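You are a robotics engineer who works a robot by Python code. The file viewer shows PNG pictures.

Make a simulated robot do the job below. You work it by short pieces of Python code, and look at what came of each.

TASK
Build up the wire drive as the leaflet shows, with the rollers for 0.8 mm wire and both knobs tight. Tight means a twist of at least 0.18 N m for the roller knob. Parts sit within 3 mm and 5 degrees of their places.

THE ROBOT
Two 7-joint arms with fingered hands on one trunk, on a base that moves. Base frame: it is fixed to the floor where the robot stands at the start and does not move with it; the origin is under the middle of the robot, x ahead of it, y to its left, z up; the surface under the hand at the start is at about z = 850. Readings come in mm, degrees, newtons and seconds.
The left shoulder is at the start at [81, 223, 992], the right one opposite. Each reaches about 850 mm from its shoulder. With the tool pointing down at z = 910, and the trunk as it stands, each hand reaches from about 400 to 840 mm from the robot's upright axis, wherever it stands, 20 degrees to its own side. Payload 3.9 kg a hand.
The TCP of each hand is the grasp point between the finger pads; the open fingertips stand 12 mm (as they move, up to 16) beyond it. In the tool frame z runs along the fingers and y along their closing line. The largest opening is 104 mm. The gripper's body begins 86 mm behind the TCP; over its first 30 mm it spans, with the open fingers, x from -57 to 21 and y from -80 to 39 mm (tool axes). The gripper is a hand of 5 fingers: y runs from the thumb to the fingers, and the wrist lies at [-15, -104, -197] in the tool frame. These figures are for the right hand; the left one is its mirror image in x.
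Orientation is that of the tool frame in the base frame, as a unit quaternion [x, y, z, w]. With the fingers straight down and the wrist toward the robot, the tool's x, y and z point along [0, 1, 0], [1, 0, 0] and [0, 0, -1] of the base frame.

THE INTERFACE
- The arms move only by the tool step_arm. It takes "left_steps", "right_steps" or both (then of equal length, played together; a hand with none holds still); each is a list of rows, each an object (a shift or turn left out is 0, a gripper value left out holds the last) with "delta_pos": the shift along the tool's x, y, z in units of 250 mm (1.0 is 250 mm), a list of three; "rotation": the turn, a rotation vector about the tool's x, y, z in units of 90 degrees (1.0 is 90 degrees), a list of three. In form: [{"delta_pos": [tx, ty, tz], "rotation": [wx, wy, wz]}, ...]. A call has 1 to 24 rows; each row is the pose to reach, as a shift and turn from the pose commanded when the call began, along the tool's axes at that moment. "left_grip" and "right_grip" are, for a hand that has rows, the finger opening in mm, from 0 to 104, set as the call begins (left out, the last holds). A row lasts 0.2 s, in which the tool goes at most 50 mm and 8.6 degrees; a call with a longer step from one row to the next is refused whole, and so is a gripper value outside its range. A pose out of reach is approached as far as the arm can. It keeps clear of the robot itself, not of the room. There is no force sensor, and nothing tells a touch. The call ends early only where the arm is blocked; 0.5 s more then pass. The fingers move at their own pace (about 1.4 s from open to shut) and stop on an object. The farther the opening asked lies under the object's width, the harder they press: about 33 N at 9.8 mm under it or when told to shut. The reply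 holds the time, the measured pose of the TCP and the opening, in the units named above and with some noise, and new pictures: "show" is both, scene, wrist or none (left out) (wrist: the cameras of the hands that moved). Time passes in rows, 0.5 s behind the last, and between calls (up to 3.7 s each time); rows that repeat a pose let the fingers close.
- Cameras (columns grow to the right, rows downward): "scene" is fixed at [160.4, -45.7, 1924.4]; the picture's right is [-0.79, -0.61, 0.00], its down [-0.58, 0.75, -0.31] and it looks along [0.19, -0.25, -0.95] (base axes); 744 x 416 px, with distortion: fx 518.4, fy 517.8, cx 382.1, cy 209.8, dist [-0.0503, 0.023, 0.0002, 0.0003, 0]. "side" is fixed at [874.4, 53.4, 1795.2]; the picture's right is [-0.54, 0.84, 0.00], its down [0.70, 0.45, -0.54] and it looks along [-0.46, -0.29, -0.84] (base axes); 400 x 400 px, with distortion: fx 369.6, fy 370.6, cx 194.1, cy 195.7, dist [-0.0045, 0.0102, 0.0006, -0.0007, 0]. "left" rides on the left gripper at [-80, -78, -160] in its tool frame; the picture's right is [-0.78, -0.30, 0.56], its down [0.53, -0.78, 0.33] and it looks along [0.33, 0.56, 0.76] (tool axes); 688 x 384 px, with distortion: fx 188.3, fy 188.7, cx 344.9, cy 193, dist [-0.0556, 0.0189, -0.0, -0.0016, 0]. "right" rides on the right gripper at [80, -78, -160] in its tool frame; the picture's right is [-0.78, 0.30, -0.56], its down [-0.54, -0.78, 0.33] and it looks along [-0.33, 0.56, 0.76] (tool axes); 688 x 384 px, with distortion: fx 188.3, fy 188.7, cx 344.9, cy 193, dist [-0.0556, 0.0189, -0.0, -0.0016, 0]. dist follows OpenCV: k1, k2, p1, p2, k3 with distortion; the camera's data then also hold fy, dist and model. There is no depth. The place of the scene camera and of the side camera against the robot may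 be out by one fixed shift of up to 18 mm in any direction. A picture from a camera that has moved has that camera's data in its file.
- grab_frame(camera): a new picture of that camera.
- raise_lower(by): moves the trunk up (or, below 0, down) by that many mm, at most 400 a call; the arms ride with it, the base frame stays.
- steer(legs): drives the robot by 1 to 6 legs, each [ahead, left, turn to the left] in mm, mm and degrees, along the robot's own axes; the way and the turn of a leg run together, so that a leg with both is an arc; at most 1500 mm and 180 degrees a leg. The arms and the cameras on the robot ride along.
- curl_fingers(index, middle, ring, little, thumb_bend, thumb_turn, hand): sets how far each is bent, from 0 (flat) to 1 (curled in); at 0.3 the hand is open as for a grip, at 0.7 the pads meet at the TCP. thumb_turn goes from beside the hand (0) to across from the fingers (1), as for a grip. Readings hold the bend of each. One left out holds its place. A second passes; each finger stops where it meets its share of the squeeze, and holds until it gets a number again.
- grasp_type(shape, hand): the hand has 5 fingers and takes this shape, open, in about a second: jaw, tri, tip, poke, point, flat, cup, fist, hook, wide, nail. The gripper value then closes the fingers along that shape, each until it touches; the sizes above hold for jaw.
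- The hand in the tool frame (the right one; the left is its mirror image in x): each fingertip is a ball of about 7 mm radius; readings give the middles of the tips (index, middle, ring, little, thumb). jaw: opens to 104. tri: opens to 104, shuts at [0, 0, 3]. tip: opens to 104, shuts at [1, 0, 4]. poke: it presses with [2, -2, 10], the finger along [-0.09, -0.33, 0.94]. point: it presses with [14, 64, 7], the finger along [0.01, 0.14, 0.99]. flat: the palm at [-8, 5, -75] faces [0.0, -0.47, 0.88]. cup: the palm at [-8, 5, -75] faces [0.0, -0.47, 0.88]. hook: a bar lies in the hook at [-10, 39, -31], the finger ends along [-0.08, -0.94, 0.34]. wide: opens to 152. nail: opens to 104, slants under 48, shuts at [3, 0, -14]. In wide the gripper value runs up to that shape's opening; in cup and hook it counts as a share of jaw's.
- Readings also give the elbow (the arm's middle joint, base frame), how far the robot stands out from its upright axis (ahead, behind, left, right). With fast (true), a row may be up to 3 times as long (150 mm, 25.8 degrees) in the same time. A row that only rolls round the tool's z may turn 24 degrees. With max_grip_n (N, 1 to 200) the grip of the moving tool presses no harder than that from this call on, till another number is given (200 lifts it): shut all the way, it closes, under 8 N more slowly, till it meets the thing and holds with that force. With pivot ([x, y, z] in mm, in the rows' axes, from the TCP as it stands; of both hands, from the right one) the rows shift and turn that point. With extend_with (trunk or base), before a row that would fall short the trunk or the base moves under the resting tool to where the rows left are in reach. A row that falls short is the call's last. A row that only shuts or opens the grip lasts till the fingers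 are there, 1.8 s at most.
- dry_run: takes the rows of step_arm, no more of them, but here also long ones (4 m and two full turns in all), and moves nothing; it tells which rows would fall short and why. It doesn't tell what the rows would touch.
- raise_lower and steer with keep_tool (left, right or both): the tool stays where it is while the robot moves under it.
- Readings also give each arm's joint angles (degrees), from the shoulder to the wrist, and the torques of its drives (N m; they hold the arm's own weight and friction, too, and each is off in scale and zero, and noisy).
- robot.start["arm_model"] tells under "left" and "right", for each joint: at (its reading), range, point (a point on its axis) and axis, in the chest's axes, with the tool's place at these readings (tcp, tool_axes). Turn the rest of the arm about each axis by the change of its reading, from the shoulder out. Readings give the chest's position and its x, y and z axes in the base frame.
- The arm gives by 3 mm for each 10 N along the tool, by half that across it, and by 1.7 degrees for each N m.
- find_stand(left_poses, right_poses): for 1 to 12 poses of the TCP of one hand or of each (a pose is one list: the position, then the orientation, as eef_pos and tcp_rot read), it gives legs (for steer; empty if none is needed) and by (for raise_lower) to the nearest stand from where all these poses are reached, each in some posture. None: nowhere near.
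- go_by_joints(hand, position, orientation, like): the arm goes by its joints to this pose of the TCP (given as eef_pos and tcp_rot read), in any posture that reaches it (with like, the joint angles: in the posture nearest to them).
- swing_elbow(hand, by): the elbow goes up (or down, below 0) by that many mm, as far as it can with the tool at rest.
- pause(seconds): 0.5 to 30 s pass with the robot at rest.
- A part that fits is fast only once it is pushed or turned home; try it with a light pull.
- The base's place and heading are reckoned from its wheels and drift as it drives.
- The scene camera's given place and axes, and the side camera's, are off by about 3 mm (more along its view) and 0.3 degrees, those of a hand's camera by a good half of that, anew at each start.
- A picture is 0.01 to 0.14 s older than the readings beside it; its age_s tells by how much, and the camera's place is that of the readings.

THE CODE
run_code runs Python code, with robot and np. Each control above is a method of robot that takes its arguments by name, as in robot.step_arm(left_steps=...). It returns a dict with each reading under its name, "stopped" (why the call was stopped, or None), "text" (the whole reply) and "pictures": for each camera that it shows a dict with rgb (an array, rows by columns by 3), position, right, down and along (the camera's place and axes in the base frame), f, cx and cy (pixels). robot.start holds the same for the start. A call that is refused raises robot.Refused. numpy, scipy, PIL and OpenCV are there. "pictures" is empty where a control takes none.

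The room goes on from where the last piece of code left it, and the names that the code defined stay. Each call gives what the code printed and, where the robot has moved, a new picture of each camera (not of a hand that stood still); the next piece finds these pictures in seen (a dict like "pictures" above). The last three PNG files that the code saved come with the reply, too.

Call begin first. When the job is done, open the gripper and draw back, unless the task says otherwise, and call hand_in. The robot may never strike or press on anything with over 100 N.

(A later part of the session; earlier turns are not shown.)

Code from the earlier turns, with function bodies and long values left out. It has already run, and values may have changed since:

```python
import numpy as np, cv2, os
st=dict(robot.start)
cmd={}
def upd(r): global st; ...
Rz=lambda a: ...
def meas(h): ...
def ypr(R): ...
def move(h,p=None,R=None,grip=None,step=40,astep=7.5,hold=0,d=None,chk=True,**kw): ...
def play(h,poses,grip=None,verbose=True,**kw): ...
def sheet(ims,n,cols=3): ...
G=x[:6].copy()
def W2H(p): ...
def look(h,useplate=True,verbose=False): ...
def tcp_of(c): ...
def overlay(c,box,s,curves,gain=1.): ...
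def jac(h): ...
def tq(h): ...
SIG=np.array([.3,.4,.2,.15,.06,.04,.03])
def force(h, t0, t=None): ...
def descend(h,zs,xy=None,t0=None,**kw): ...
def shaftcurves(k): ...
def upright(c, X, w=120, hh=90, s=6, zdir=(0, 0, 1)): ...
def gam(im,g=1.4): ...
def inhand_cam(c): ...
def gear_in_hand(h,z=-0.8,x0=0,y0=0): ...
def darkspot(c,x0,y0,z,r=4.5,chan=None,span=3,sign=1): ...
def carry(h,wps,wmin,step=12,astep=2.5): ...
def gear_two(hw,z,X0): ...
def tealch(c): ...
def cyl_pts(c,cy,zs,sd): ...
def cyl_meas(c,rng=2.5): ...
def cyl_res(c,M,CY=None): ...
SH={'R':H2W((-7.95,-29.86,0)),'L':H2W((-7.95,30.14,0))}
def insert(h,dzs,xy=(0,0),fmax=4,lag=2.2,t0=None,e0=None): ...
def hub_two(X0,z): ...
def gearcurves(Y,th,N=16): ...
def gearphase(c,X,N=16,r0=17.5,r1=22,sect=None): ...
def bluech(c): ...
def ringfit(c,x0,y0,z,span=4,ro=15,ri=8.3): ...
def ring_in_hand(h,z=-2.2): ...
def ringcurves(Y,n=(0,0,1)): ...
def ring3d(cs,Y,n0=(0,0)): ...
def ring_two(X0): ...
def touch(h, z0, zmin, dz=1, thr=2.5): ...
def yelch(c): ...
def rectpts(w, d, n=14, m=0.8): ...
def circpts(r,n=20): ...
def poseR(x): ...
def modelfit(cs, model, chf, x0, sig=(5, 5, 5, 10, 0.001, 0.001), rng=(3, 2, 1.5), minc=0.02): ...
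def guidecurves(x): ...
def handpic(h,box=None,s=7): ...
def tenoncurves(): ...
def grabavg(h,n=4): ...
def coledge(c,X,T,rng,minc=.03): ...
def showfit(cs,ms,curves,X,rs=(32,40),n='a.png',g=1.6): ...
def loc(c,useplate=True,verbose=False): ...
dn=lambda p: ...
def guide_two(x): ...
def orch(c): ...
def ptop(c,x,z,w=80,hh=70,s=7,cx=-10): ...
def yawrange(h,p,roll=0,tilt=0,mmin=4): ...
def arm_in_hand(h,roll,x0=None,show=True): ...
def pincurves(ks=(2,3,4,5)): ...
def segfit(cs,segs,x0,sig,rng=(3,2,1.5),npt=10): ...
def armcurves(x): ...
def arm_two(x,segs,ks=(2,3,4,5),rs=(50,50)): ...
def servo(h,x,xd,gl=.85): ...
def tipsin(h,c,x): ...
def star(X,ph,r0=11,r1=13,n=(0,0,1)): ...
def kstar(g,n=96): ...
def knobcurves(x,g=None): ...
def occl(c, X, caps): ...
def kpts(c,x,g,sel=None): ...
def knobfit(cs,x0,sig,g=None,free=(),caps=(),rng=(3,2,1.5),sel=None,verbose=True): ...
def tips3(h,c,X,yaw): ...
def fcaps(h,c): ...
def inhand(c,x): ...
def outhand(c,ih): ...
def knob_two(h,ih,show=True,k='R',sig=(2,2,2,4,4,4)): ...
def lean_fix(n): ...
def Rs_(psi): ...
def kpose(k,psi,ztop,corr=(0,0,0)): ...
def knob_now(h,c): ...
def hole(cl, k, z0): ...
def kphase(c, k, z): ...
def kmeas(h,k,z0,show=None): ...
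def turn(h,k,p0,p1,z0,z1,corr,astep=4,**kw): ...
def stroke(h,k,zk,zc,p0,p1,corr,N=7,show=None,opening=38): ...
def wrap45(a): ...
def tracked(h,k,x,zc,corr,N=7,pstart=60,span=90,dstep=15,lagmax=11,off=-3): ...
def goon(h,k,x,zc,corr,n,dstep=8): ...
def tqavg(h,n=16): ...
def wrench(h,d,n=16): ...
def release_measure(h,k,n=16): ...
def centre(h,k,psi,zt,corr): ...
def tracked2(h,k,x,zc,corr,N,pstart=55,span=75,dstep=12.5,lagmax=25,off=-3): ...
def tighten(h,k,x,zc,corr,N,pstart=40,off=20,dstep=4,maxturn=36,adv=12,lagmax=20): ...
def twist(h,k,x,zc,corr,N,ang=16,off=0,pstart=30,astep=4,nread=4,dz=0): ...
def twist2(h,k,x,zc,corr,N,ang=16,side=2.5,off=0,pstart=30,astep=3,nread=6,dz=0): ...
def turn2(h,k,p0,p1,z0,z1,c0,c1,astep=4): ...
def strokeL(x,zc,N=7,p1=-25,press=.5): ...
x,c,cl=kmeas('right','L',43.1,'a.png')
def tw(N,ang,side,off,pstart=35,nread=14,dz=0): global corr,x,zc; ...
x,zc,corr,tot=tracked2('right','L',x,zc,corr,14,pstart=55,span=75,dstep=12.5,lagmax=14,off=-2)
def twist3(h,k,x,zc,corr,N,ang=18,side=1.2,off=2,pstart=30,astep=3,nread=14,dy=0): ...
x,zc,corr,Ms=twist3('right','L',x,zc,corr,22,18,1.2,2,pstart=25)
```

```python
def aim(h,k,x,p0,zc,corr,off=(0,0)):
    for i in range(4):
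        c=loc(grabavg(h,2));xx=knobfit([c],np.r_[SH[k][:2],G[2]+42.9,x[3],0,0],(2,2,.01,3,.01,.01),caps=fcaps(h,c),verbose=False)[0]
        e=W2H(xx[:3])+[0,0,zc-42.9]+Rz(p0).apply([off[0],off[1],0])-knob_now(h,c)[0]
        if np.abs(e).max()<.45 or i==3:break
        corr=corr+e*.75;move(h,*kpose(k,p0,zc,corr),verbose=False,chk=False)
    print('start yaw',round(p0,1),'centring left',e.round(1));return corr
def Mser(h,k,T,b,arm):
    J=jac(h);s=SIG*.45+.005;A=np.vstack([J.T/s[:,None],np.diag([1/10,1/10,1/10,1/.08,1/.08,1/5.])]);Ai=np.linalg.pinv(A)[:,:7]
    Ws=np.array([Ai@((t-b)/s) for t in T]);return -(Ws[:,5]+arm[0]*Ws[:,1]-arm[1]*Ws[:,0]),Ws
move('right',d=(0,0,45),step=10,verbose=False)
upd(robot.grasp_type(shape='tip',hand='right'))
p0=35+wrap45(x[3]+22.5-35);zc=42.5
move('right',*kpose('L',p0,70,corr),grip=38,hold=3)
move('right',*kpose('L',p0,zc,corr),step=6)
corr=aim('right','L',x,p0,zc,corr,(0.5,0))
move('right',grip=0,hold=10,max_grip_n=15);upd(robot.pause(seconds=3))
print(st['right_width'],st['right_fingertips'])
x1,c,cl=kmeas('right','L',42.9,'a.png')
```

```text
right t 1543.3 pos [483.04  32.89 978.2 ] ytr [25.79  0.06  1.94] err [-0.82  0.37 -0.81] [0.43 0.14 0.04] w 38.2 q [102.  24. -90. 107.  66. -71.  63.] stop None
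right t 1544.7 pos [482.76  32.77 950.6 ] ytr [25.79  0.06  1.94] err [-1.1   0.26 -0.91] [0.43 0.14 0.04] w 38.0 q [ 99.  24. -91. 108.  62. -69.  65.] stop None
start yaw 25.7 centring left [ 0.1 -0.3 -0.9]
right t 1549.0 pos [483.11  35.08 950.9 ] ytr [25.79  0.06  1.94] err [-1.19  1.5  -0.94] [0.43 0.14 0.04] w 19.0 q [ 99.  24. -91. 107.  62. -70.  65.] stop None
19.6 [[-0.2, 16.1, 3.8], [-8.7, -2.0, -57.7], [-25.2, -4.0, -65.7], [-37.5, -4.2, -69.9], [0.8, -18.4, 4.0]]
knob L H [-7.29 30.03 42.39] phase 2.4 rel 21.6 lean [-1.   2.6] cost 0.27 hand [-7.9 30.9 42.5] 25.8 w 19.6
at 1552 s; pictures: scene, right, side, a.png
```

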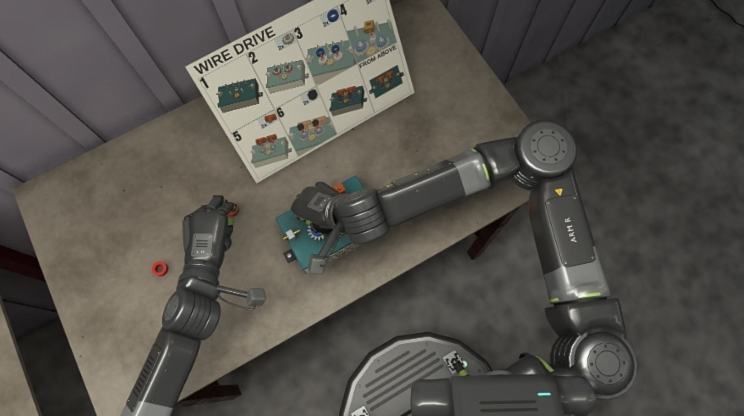

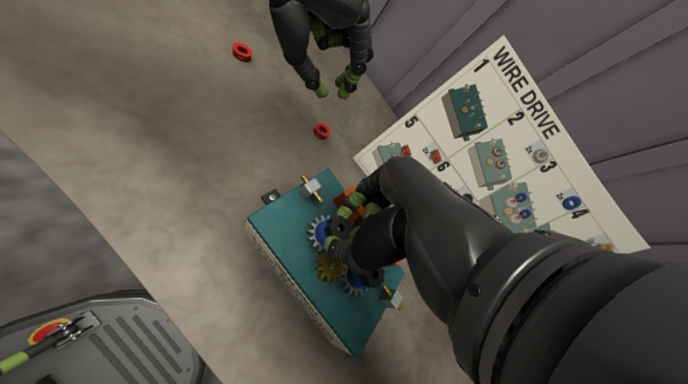

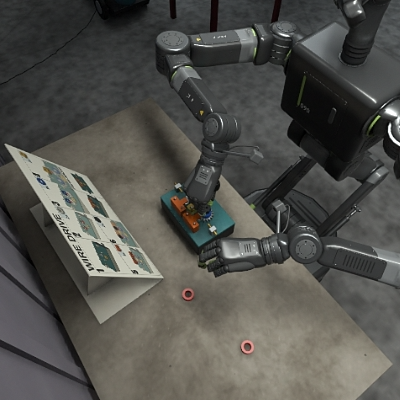

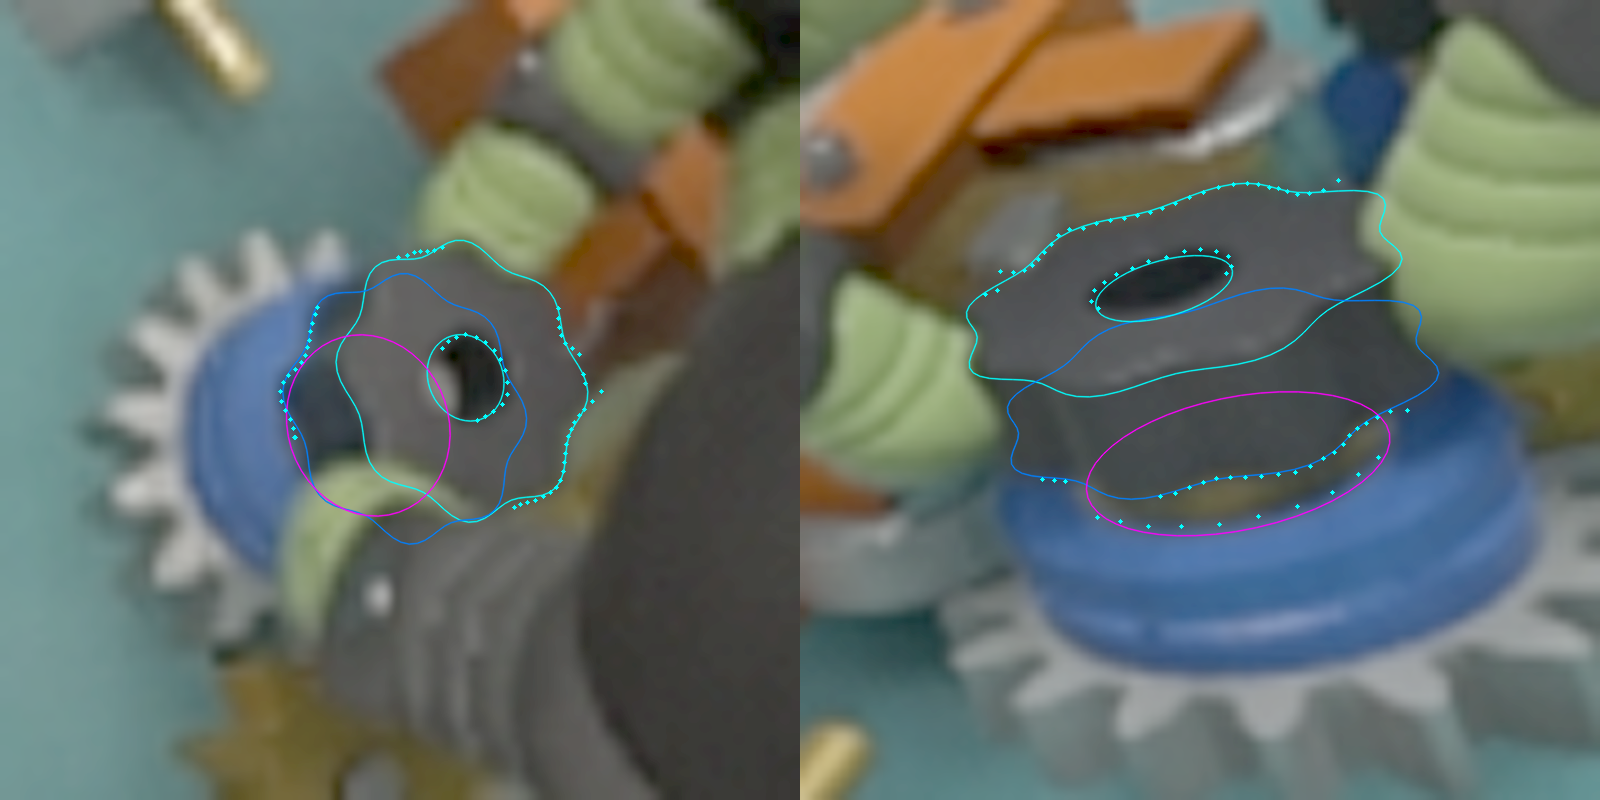

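```python
psi=p0;P0=meas('right')[0]
for i in range(4):
    turn('right','L',psi,psi-6,zc,zc,corr,2);psi-=6
    x1,c,cl=kmeas('right','L',42.9,'a.png');print('   turned',round(p0-psi),[st['right_fingertips'][j] for j in(0,4)],'side',Rz(-p0).apply(meas('right')[0]-P0).round(1),tq('right')[4:])
    if st['right_width']<14:break
def finish(h,k,x,n=12):
    T=[]
    for i in range(n):upd(robot.pause(seconds=.5));T.append(tq(h))
    c=look(h);arm=(tcp_of(c)[0]-np.r_[SH[k][:2],0])/1000;print('   held',st[h+'_width'],[st[h+'_fingertips'][j] for j in(0,1,4)])
    move(h,grip=40,hold=5,verbose=False);b=tqavg(h,12);Ms,Ws=Mser(h,k,T,b,arm);print('   twist over time',Ms.round(2),'F',Ws[:,:3].mean(0).round(1))
    x2,c,cl=kmeas(h,k,42.9,'b.png');print('==> knob advanced',round(-wrap45(x2[3]-x[3]),1),'mean twist',round(Ms.mean(),2));return x2
x=finish('right','L',x)
```

```text
knob L H [-7.36 29.92 42.32] phase 2.7 rel -17.2 lean [-1.7  2.4] cost 0.27 hand [-8.  30.9 42.6] 19.9 w 20.7
   turned 6 [[2.2, 15.9, 3.5], [-0.9, -18.2, 2.7]] side [ 0.1 -0.1  0.2] [-0.96 -0.39 -0.1 ]
knob L H [-7.56 30.06 42.48] phase 3.1 rel -11.1 lean [-1.5  1.8] cost 0.26 hand [-7.4 30.8 42.6] 14.1 w 20.1
   turned 12 [[0.2, 16.1, 3.9], [-3.2, -19.2, 2.9]] side [ 0.6 -0.5  0.3] [-1.15 -0.17  0.  ]
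knob L H [-7.43 30.   42.37] phase 2.9 rel -5.2 lean [-1.9  2.2] cost 0.29 hand [-7.7 30.8 42.5] 8.0 w 19.8
   turned 18 [[0.2, 16.1, 3.9], [-2.3, -18.1, 3.2]] side [ 0.4 -0.3  0.2] [-1.07 -0.54  0.07]
knob L H [-7.54 30.32 42.65] phase 2.1 rel -0.0 lean [-1.5  1.5] cost 0.25 hand [-7.6 31.1 43.3] 2.1 w 19.8
   turned 24 [[1.1, 14.6, 4.4], [-2.7, -18.2, 3.1]] side [-0.7 -1.9  1.4] [-0.97 -0.33  0.17]
   held 18.6 [[1.1, 14.6, 4.4], [-8.2, -2.1, -59.1], [-0.1, -19.6, 2.7]]
   twist over time [0.18 0.11 0.11 0.22 0.3  0.29 0.24 0.24 0.24 0.26 0.2  0.25] F [1.9 1.4 0.2]
knob L H [-7.46 29.71 42.21] phase 2.2 rel 0.5 lean [-2.7  2.4] cost 0.34 hand [-6.9 30.3 42.6] 1.8 w 39.9
==> knob advanced 1.0 mean twist 0.22
at 1571 s; pictures: scene, right, side, a.png, b.png
```

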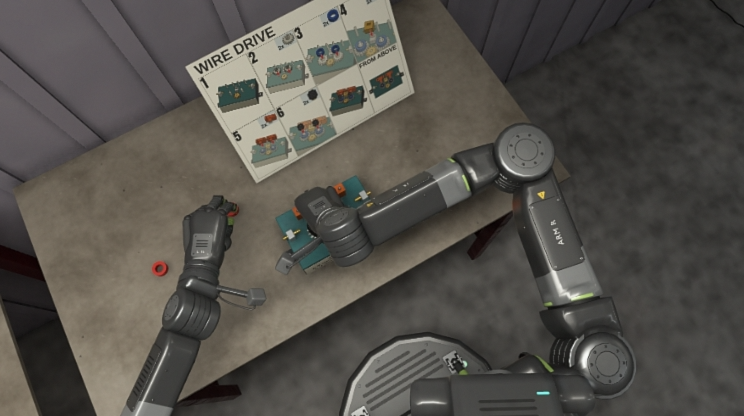

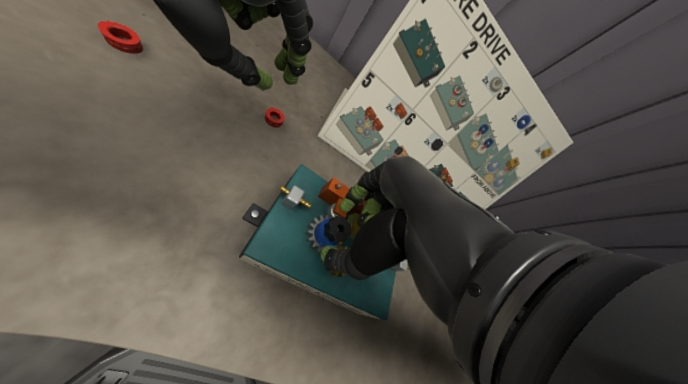

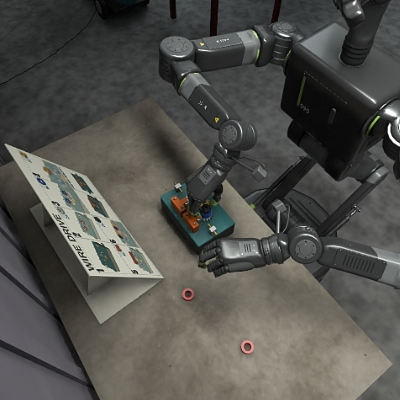

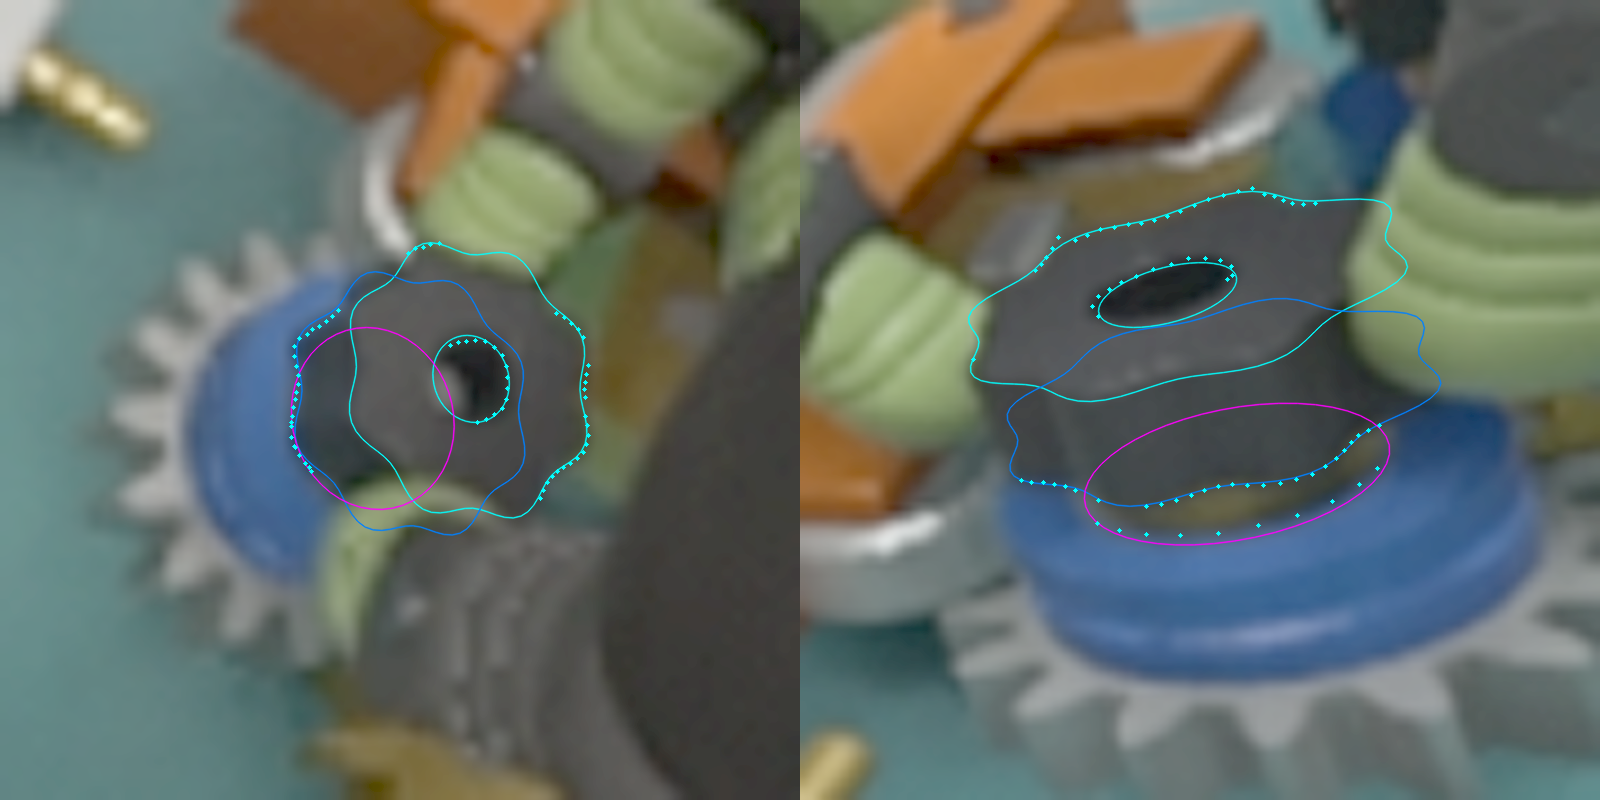

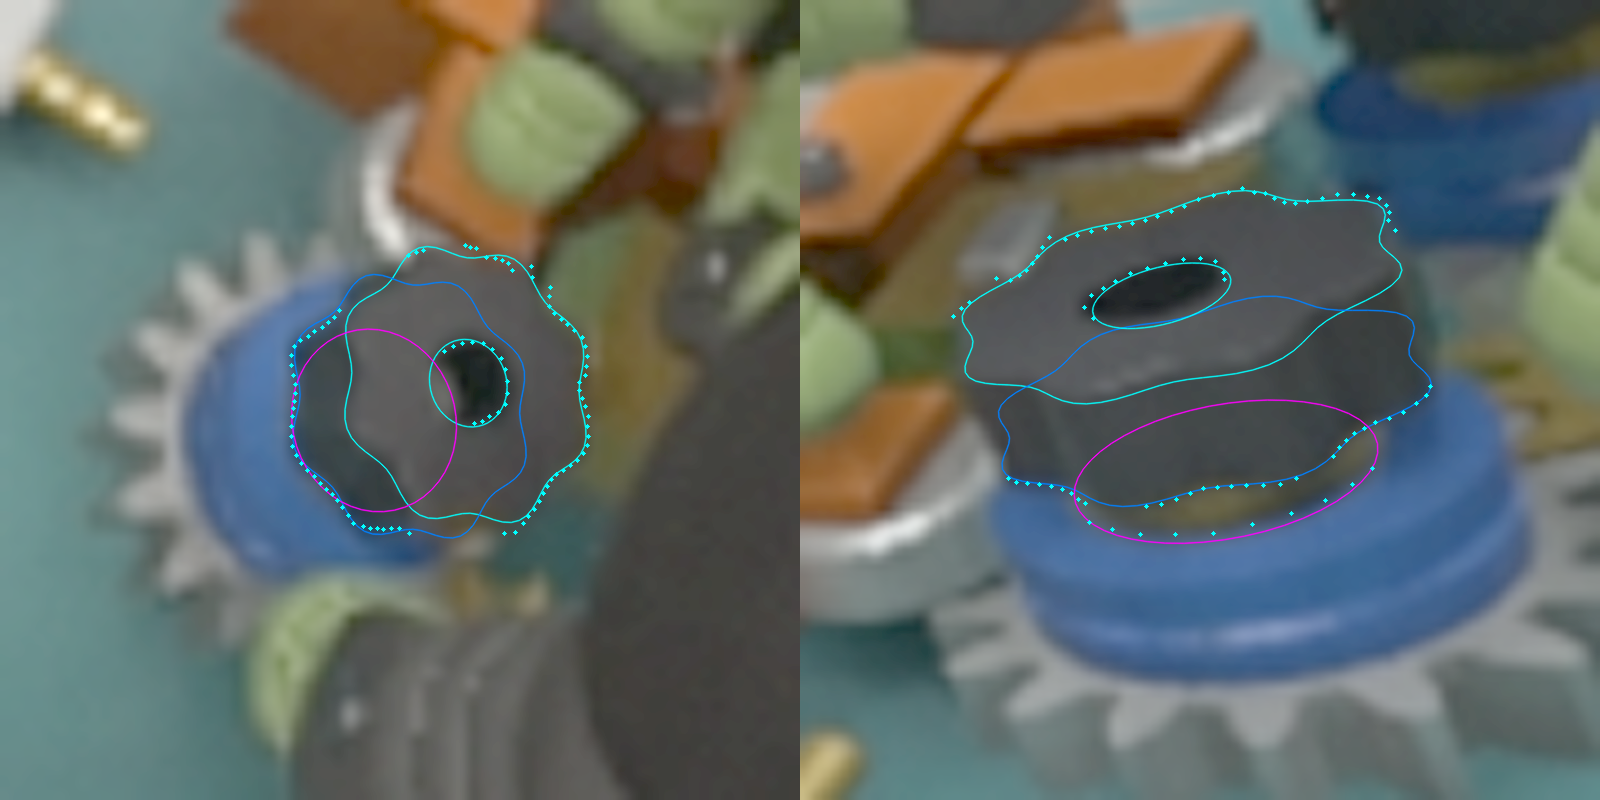

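```python
def pinchtwist(h,k,x,zc,corr,N,ang=21,pstart=35):
    p0=pstart+wrap45(x[3]+22.5-pstart);psi=ypr(cmd[h][1])[0]
    turn(h,k,psi,p0+4,zc,zc,corr,7);turn(h,k,p0+4,p0,zc,zc,corr,2)
    corr=aim(h,k,x,p0,zc,corr,(0.5,0))
    move(h,grip=0,hold=10,max_grip_n=N,verbose=False);upd(robot.pause(seconds=3));print('   shut',st[h+'_width'],[st[h+'_fingertips'][j] for j in(0,4)])
    psi=p0;P0=meas(h)[0]
    for i in range(3):
        turn(h,k,psi,psi-ang/3,zc,zc,corr,2);psi-=ang/3
        sd=Rz(-p0).apply(meas(h)[0]-P0);print('   turned',round(p0-psi),[st[h+'_fingertips'][j] for j in(0,4)],'side',sd.round(1),tq(h)[4:])
        if st[h+'_width']<14 or abs(sd[1])>4:break
    return finish(h,k,x,14),corr
x,corr=pinchtwist('right','L',x,zc,corr,20,21)
```

```text
start yaw 24.7 centring left [ 0.7 -0.5 -0.6]
   shut 17.8 [[0.7, 16.3, 4.1], [0.7, -18.5, 3.4]]
   turned 7 [[0.7, 16.3, 4.1], [-1.4, -18.0, 3.0]] side [ 1.6 -1.6  1.4] [-1.13  0.13 -0.03]
   turned 14 [[-0.3, 14.3, 4.1], [-1.9, -18.2, 3.1]] side [ 1.9 -1.1  1.2] [-1.25 -0.68 -0.02]
   turned 21 [[1.3, 15.3, 3.8], [-3.3, -17.4, 3.2]] side [ 1.9 -1.3  1.2] [-1.25 -0.52  0.1 ]
   held 11.2 [[1.4, 9.4, 2.6], [-7.9, -2.1, -58.7], [10.3, 7.9, -6.6]]
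   twist over time [0.27 0.07 0.08 0.05 0.16 0.15 0.15 0.04 0.15 0.08 0.08 0.05 0.04 0.07] F [-4.2 -4.3  1.4]
knob L H [-7.46 29.83 42.31] phase 6.9 rel 3.1 lean [-2.4  1.9] cost 0.35 hand [-6.8 30.7 42.5] 3.8 w 42.2
==> knob advanced -4.7 mean twist 0.1
at 1600 s; pictures: scene, side, b.png
```

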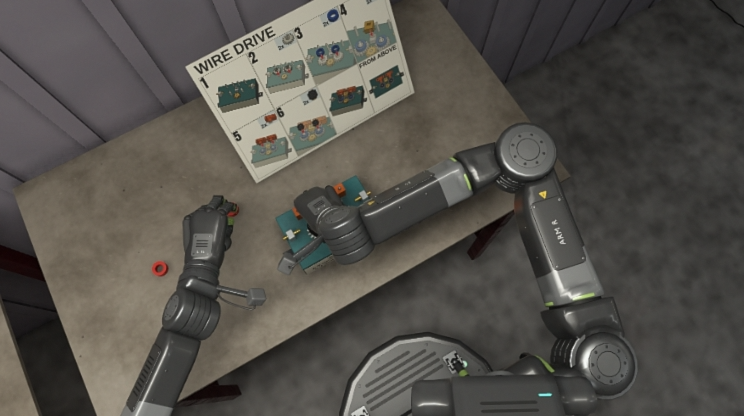

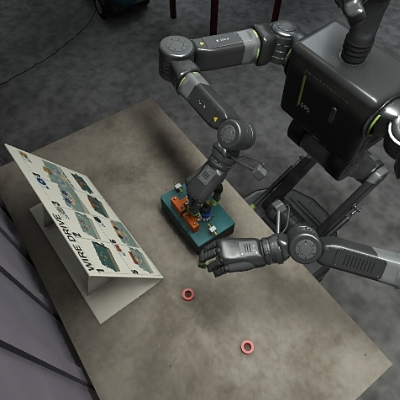

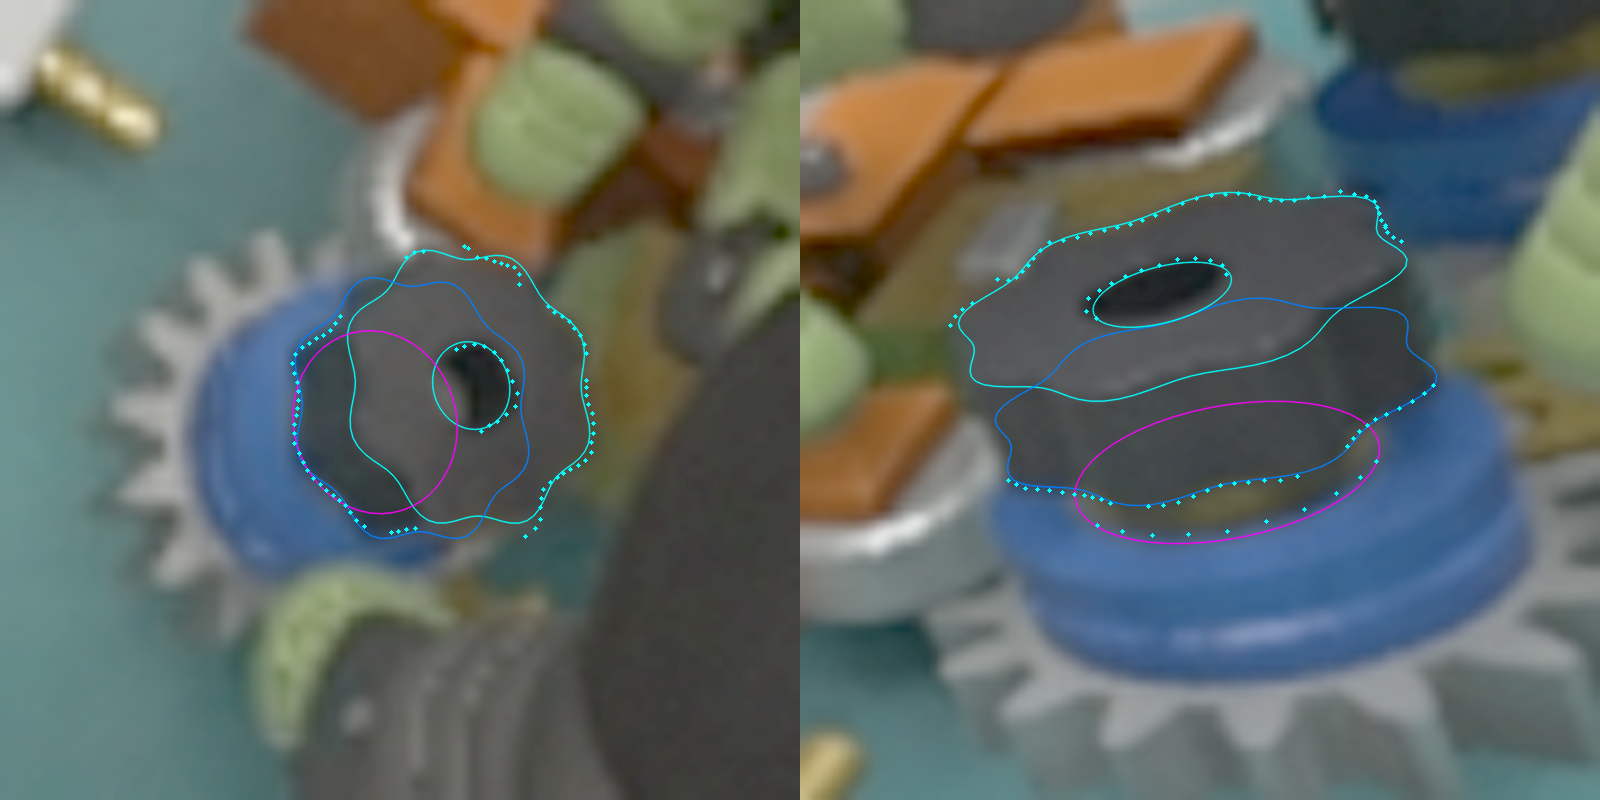

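```python
def finish(h,k,x,n=12,P0=None,p0=0):
    T=[]
    for i in range(n):
        upd(robot.pause(seconds=.5));T.append(tq(h));th_=st[h+'_fingertips'][4]
        if th_[0]>2.5 or th_[2]<0 or st[h+'_width']<15 or (P0 is not None and abs(Rz(-p0).apply(meas(h)[0]-P0)[1])>4):print('   sliding, let go');break
    arm=(meas(h)[0]-np.r_[SH[k][:2],0])/1000;print('   held',st[h+'_width'],[st[h+'_fingertips'][j] for j in(0,4)])
    move(h,grip=38,hold=5,verbose=False);b=tqavg(h,12);Ms,Ws=Mser(h,k,T,b,arm*0);print('   twist over time',Ms.round(2),'F',Ws[:,:3].mean(0).round(1))
    x2,c,cl=kmeas(h,k,42.9,'b.png');print('==> knob advanced',round(-wrap45(x2[3]-x[3]),1),'mean twist',round(Ms.mean(),2));return x2
def pinchtwist(h,k,x,zc,corr,N,ang=24,pstart=35,off=22.5,n=12,lat=0):
    p0=pstart+wrap45(x[3]+off-pstart);psi=ypr(cmd[h][1])[0]
    turn(h,k,psi,p0+4,zc,zc,corr,7);turn(h,k,p0+4,p0,zc,zc,corr,2)
    corr=aim(h,k,x,p0,zc,corr,(0.5,lat))
    move(h,grip=0,hold=10,max_grip_n=N,verbose=False);upd(robot.pause(seconds=3));print('   shut',st[h+'_width'],[st[h+'_fingertips'][j] for j in(0,4)])
    psi=p0;P0=meas(h)[0]
    for i in range(4):
        turn(h,k,psi,psi-ang/4,zc,zc,corr,2);psi-=ang/4
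        sd=Rz(-p0).apply(meas(h)[0]-P0);print('   turned',round(p0-psi),[st[h+'_fingertips'][j] for j in(0,4)],'side',sd.round(1),tq(h)[4:])
        if st[h+'_width']<15 or abs(sd[1])>4:break
    return finish(h,k,x,n,P0,p0),corr
zc=41.3
x,corr=pinchtwist('right','L',x,zc,corr,15,24)
```

```text
start yaw 29.4 centring left [ 0.1 -0.  -0.2]
   shut 21.2 [[0.2, 16.8, 4.4], [-0.1, -18.8, 3.4]]
   turned 6 [[1.1, 16.1, 4.2], [-1.3, -18.7, 3.2]] side [ 0.2 -0.   0.1] [-0.68  0.39 -0.05]
   turned 12 [[1.1, 16.1, 4.2], [-0.9, -19.8, 3.2]] side [ 0.4 -0.5  0.2] [-0.94  0.41  0.08]
   turned 18 [[0.3, 15.1, 4.0], [-0.3, -18.3, 3.5]] side [ 0.3 -0.5  0.4] [-1.03  0.51  0.14]
   turned 24 [[0.3, 15.1, 4.0], [-1.6, -19.0, 2.9]] side [ 0.2 -0.4  0.1] [-1.29  0.06  0.14]
   held 19.7 [[0.3, 15.1, 4.0], [-0.2, -19.0, 2.9]]
   twist over time [0.15 0.03 0.05 0.05 0.09 0.02 0.08 0.11 0.18 0.05 0.08 0.14] F [2.  1.8 0.4]
knob L H [-7.78 30.44 42.7 ] phase 38.3 rel -12.3 lean [-3.1  1.3] cost 0.41 hand [-7.5 31.6 42.4] 5.6 w 39.2
==> knob advanced 13.7 mean twist 0.09
at 1627 s; pictures: scene, side, b.png
```

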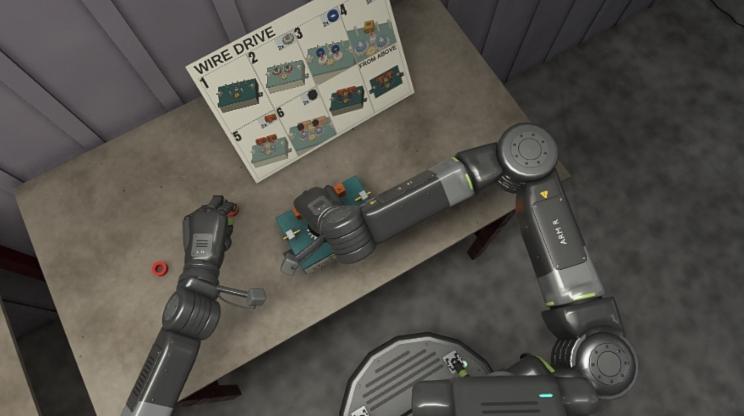

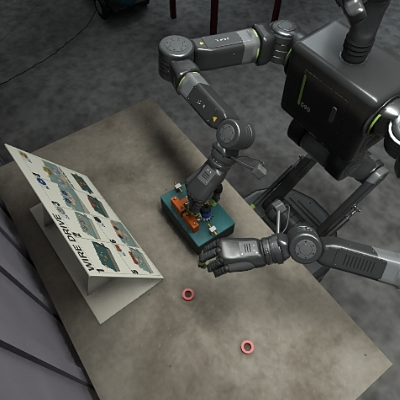

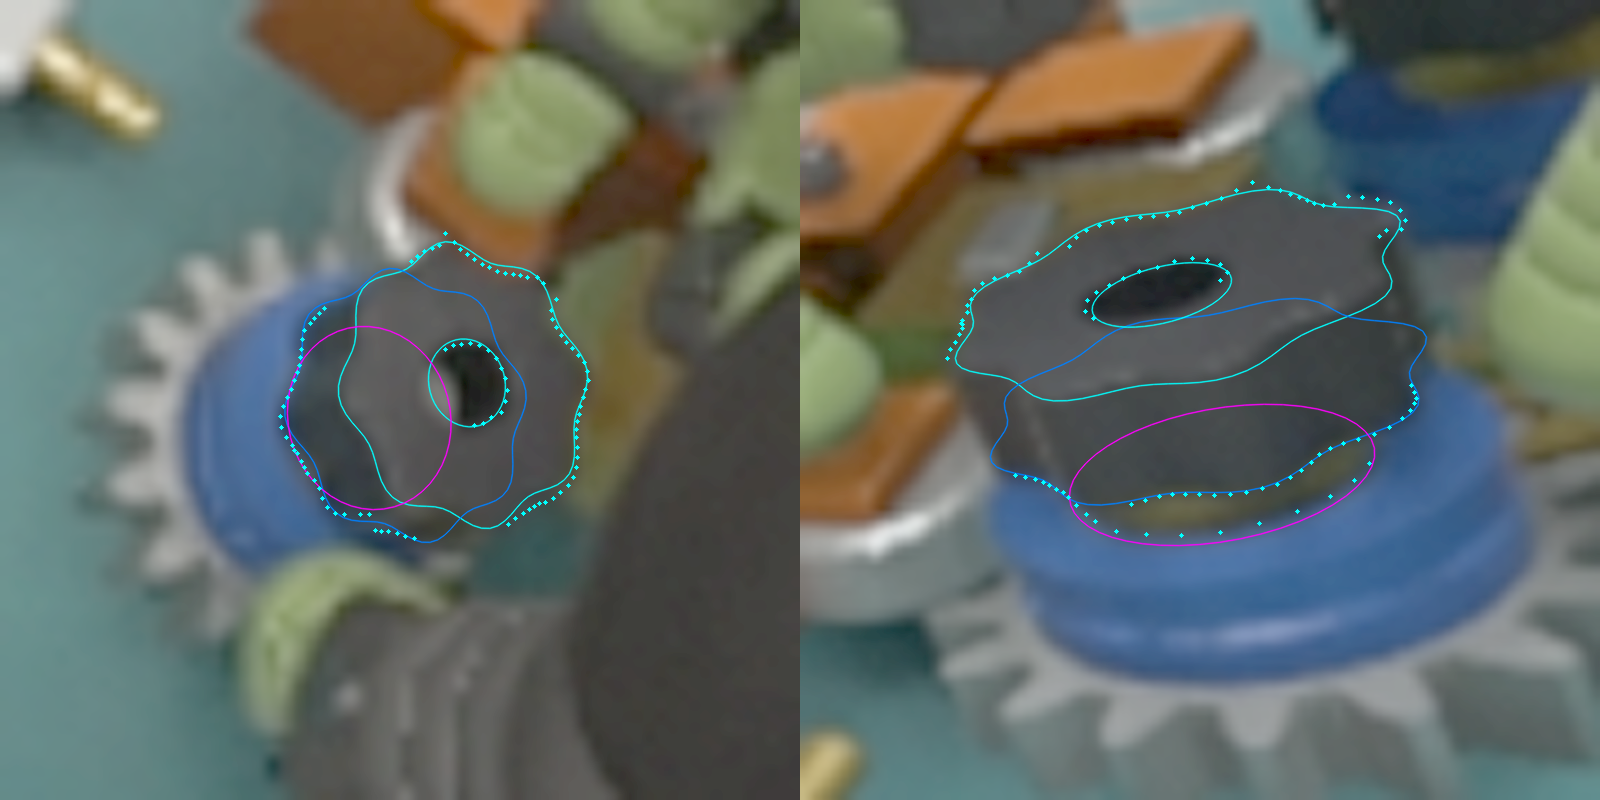

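```python
for i in range(3):
    xo=x.copy();x,corr=pinchtwist('right','L',x,zc,corr,15,24,pstart=38)
    if -wrap45(x[3]-xo[3])<2.5:break
```

```text
start yaw 15.8 centring left [ 0.7 -0.1  0.4]
   shut 20.8 [[1.0, 15.6, 3.8], [0.9, -19.0, 3.4]]
   turned 6 [[1.0, 15.6, 3.8], [0.3, -19.0, 2.6]] side [ 0.1 -0.3 -0.1] [-1.07 -0.05  0.02]
   turned 12 [[-0.1, 14.3, 3.1], [-1.1, -18.8, 3.1]] side [-1.6 -1.4 -0.7] [-0.92 -0.3   0.08]
   turned 18 [[1.2, 15.0, 3.8], [-1.8, -19.0, 3.3]] side [-1.5 -1.3 -0.9] [-0.9  -0.44  0.04]
   turned 24 [[1.0, 14.5, 2.9], [-1.8, -19.0, 3.3]] side [-1.4 -1.6 -0.6] [-1.   -0.54  0.16]
   held 20.4 [[1.0, 14.5, 2.9], [0.1, -18.6, 3.1]]
   twist over time [0.21 0.11 0.19 0.15 0.22 0.09 0.16 0.22 0.13 0.06 0.07 0.13] F [1.9 1.6 2.2]
knob L H [-7.67 30.32 42.71] phase 30.1 rel -6.7 lean [-2.5  2.1] cost 0.38 hand [-7.1 30.5 41.9] -8.2 w 37.8
==> knob advanced 8.1 mean twist 0.15
start yaw 52.6 centring left [-0.2 -0.3  0.1]
   shut 19.6 [[2.3, 15.0, 4.5], [2.5, -20.3, 3.1]]
   turned 6 [[2.3, 15.0, 4.5], [1.0, -19.6, 2.9]] side [0.1 0.4 0.3] [-0.34  1.06  0.11]
   turned 12 [[2.9, 14.7, 3.6], [0.4, -19.6, 3.0]] side [0.2 1.4 0.4] [-0.56  1.01  0.18]
   turned 18 [[2.3, 15.1, 3.9], [-0.2, -19.0, 2.8]] side [ 0.8  1.5 -0.8] [-1.28  0.41  0.18]
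   turned 24 [[2.3, 15.1, 3.9], [0.2, -19.1, 2.0]] side [ 0.9  1.  -1.3] [-0.85  0.55  0.15]
   held 19.5 [[2.3, 15.1, 3.9], [0.6, -18.8, 2.7]]
   twist over time [0.15 0.16 0.14 0.08 0.16 0.12 0.15 0.19 0.14 0.16 0.16 0.06] F [-0.1  0.9  2.4]
knob L H [-7.34 30.21 42.49] phase 28.4 rel -0.4 lean [-0.9  3.4] cost 0.33 hand [-6.6 30.3 42.3] 28.8 w 38.5
==> knob advanced 1.8 mean twist 0.14
at 1687 s; pictures: scene, right, side, b.png
```

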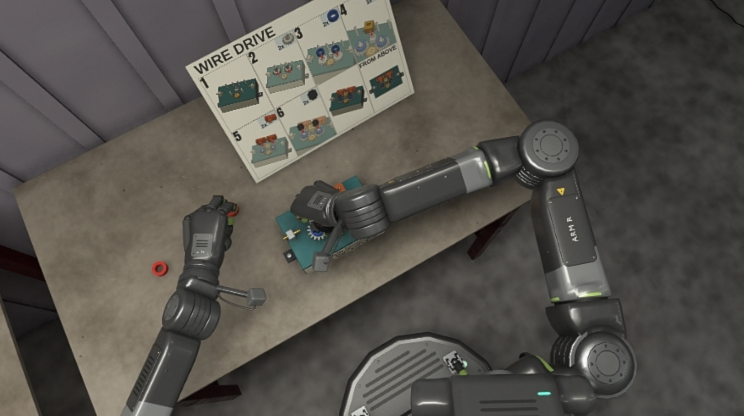

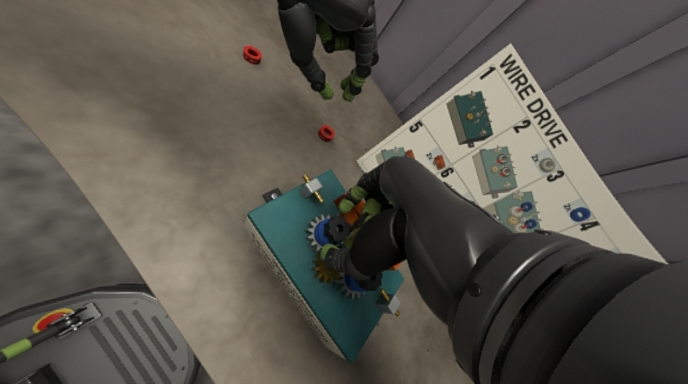

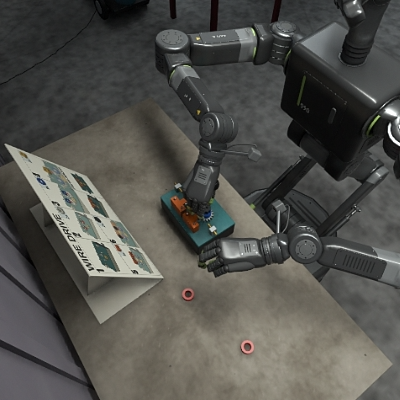

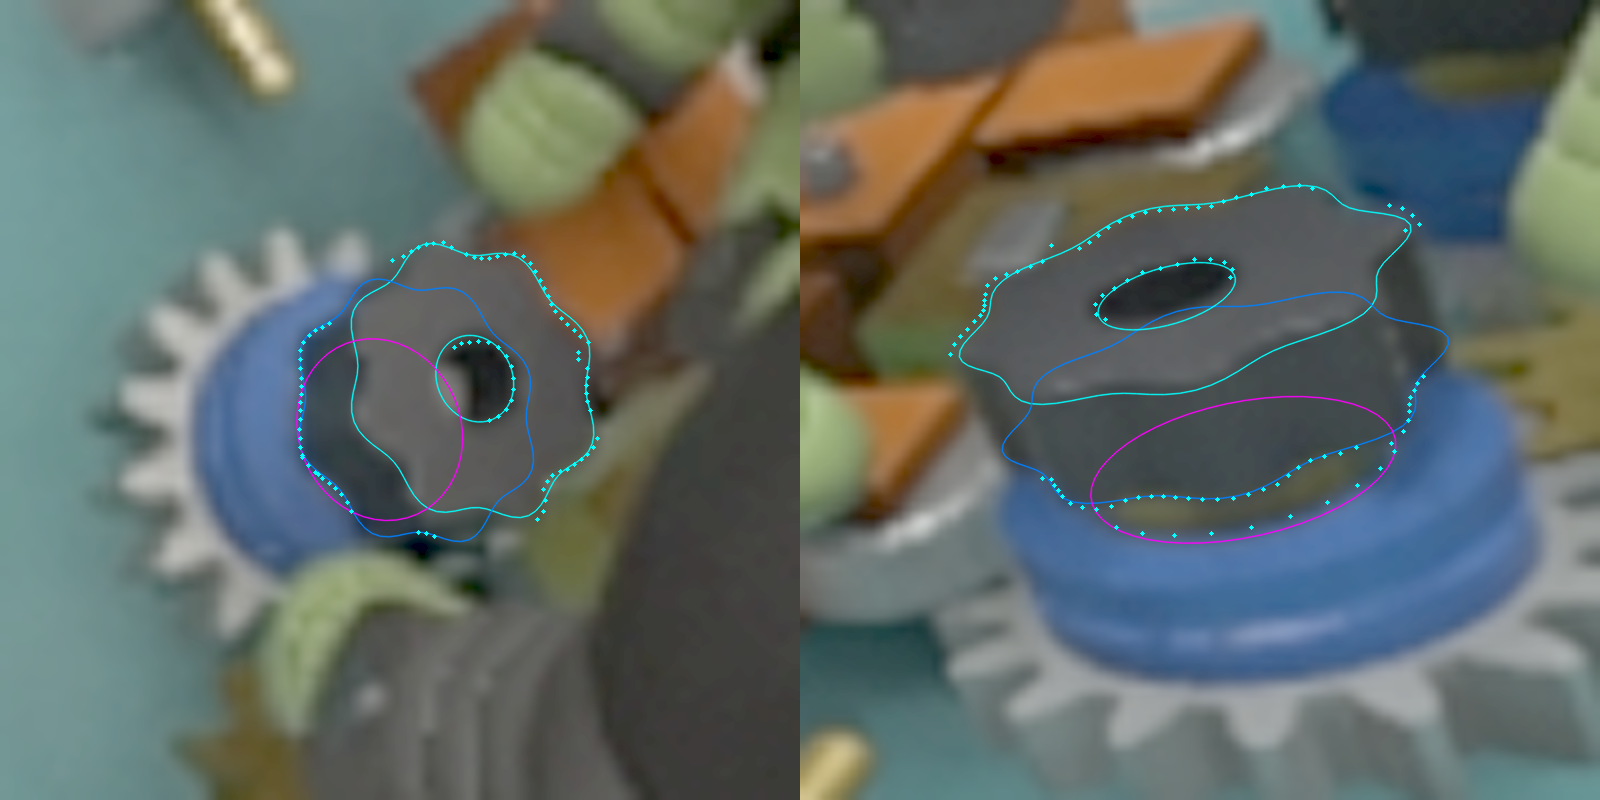

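```python
def brisk(h,k,x,zc,corr,g,ang=20,pstart=38,off=22.5,n=3,lat=0,side=0,rows=3):
    p0=pstart+wrap45(x[3]+off-pstart);psi=ypr(cmd[h][1])[0]
    turn(h,k,psi,p0+4,zc,zc,corr,7);turn(h,k,p0+4,p0,zc,zc,corr,2)
    corr=aim(h,k,x,p0,zc,corr,(0.5,lat))
    move(h,grip=g,hold=8,max_grip_n=200,verbose=False);print('   shut',st[h+'_width'],[st[h+'_fingertips'][j] for j in(0,1,4)])
    P0=meas(h)[0];sd=Rz(p0-ang/2).apply([0,-side,0])
    play(h,[kpose(k,p0-ang*u,zc,corr+sd*u) for u in np.arange(1,rows+1)/rows],verbose=False);T=[tq(h)]
    print('   twisted',st[h+'_width'],[st[h+'_fingertips'][j] for j in(0,1,4)],'side',Rz(-p0).apply(meas(h)[0]-P0).round(1))
    for i in range(n-1):
        th_=st[h+'_fingertips'][4]
        if th_[0]>2.5 or th_[2]<0 or abs(Rz(-p0).apply(meas(h)[0]-P0)[1])>4:print('   sliding, let go');break
        upd(robot.pause(seconds=.5));T.append(tq(h))
    print('   held',st[h+'_width'],[st[h+'_fingertips'][j] for j in(0,1,4)])
    move(h,grip=38,hold=5,verbose=False);b=tqavg(h,12);Ms,Ws=Mser(h,k,T,b,np.zeros(3));print('   twist over time',Ms.round(2),'F',Ws[:,:3].mean(0).round(1))
    x2,c,cl=kmeas(h,k,42.9,'b.png');print('==> knob advanced',round(-wrap45(x2[3]-x[3]),1),'mean twist',round(Ms.mean(),2));return x2,corr
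x,corr=brisk('right','L',x,zc,corr,17,20,n=5)
```

```text
start yaw 50.9 centring left [0.4 0.2 0.1]
   shut 21.5 [[0.1, 16.8, 3.1], [-8.6, -3.6, -58.8], [-0.1, -18.4, 1.3]]
   twisted 21.5 [[0.7, 14.6, 2.0], [-8.6, -3.6, -58.8], [-2.8, -18.7, 2.5]] side [ 0.6 -0.4 -0.1]
   held 21.5 [[0.7, 14.6, 2.0], [-8.6, -3.6, -58.8], [0.4, -18.7, 3.1]]
   twist over time [ 0.19 -0.04  0.11  0.09  0.13] F [ 0.5  1.4 -0.2]
knob L H [-7.2  30.15 42.33] phase 28.8 rel -2.1 lean [-0.2  3.5] cost 0.36 hand [-6.6 30.9 41.9] 30.9 w 39.4
==> knob advanced -0.4 mean twist 0.1
at 1704 s; pictures: scene, side, b.png
```

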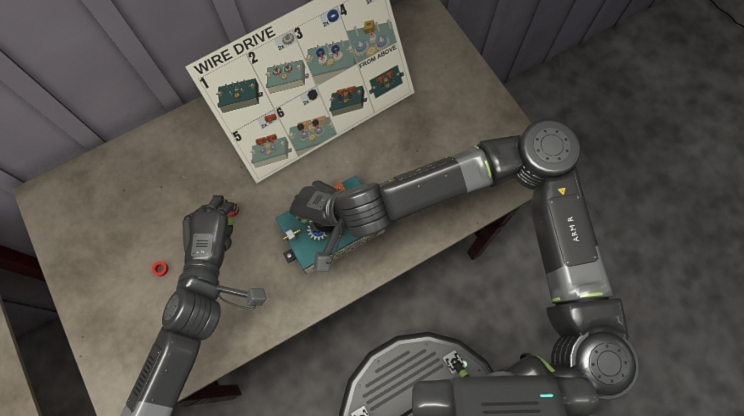

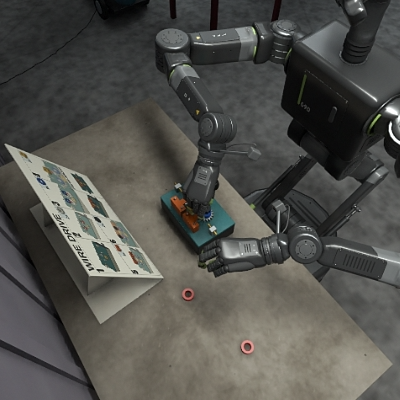

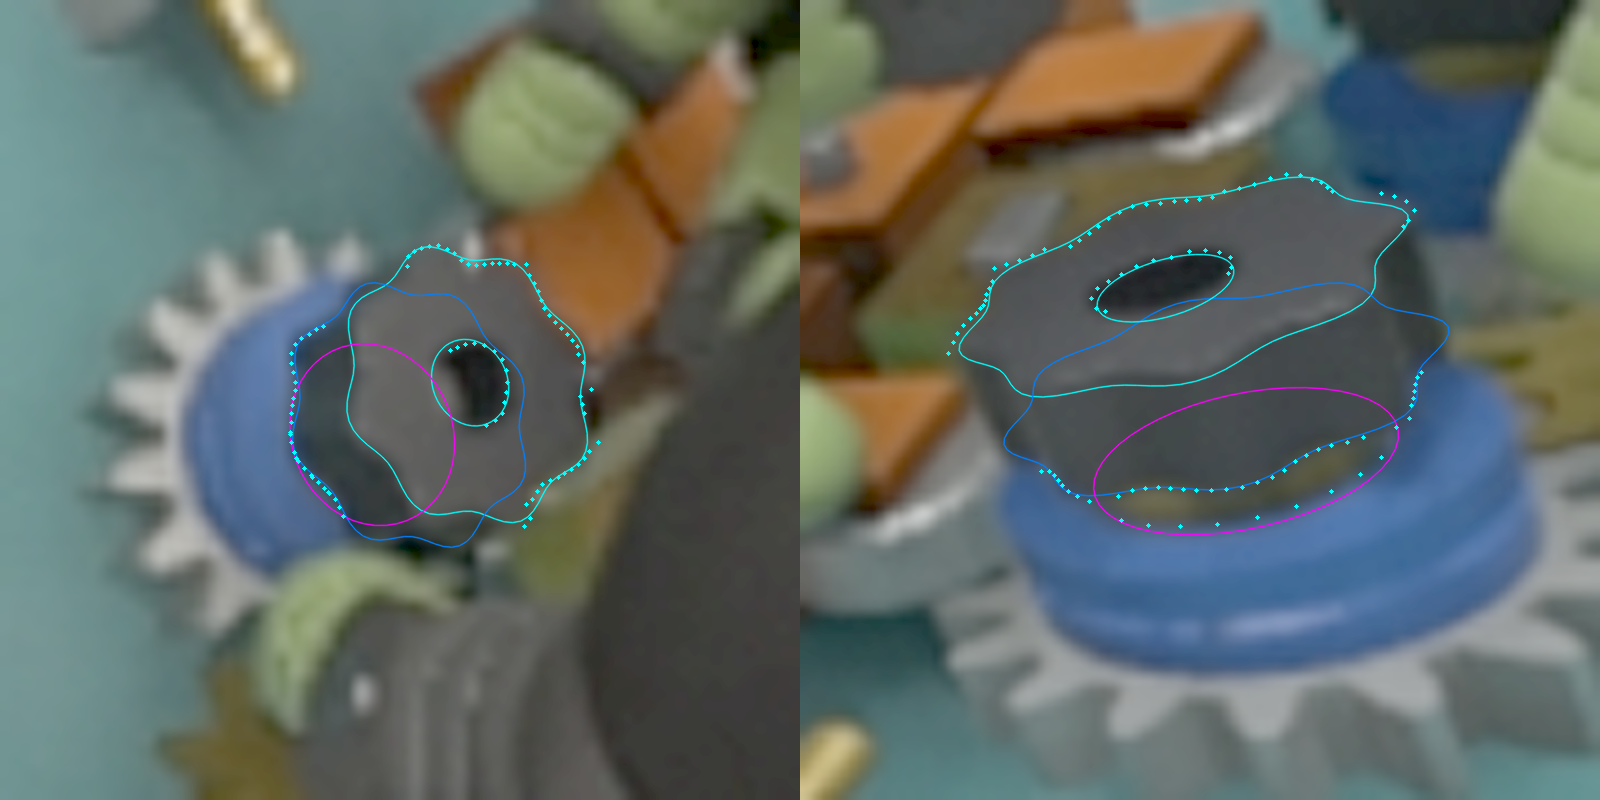

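```python
import inspect
print(SIG)
x,c,cl=kmeas('right','L',42.9,'b.png')
```

```text
[0.3  0.4  0.2  0.15 0.06 0.04 0.03]
knob L H [-7.36 30.12 42.46] phase 28.1 rel -2.8 lean [-0.7  3.5] cost 0.37 hand [-6.6 30.8 41.9] 30.9 w 39.4
at 1704 s; pictures: b.png
```

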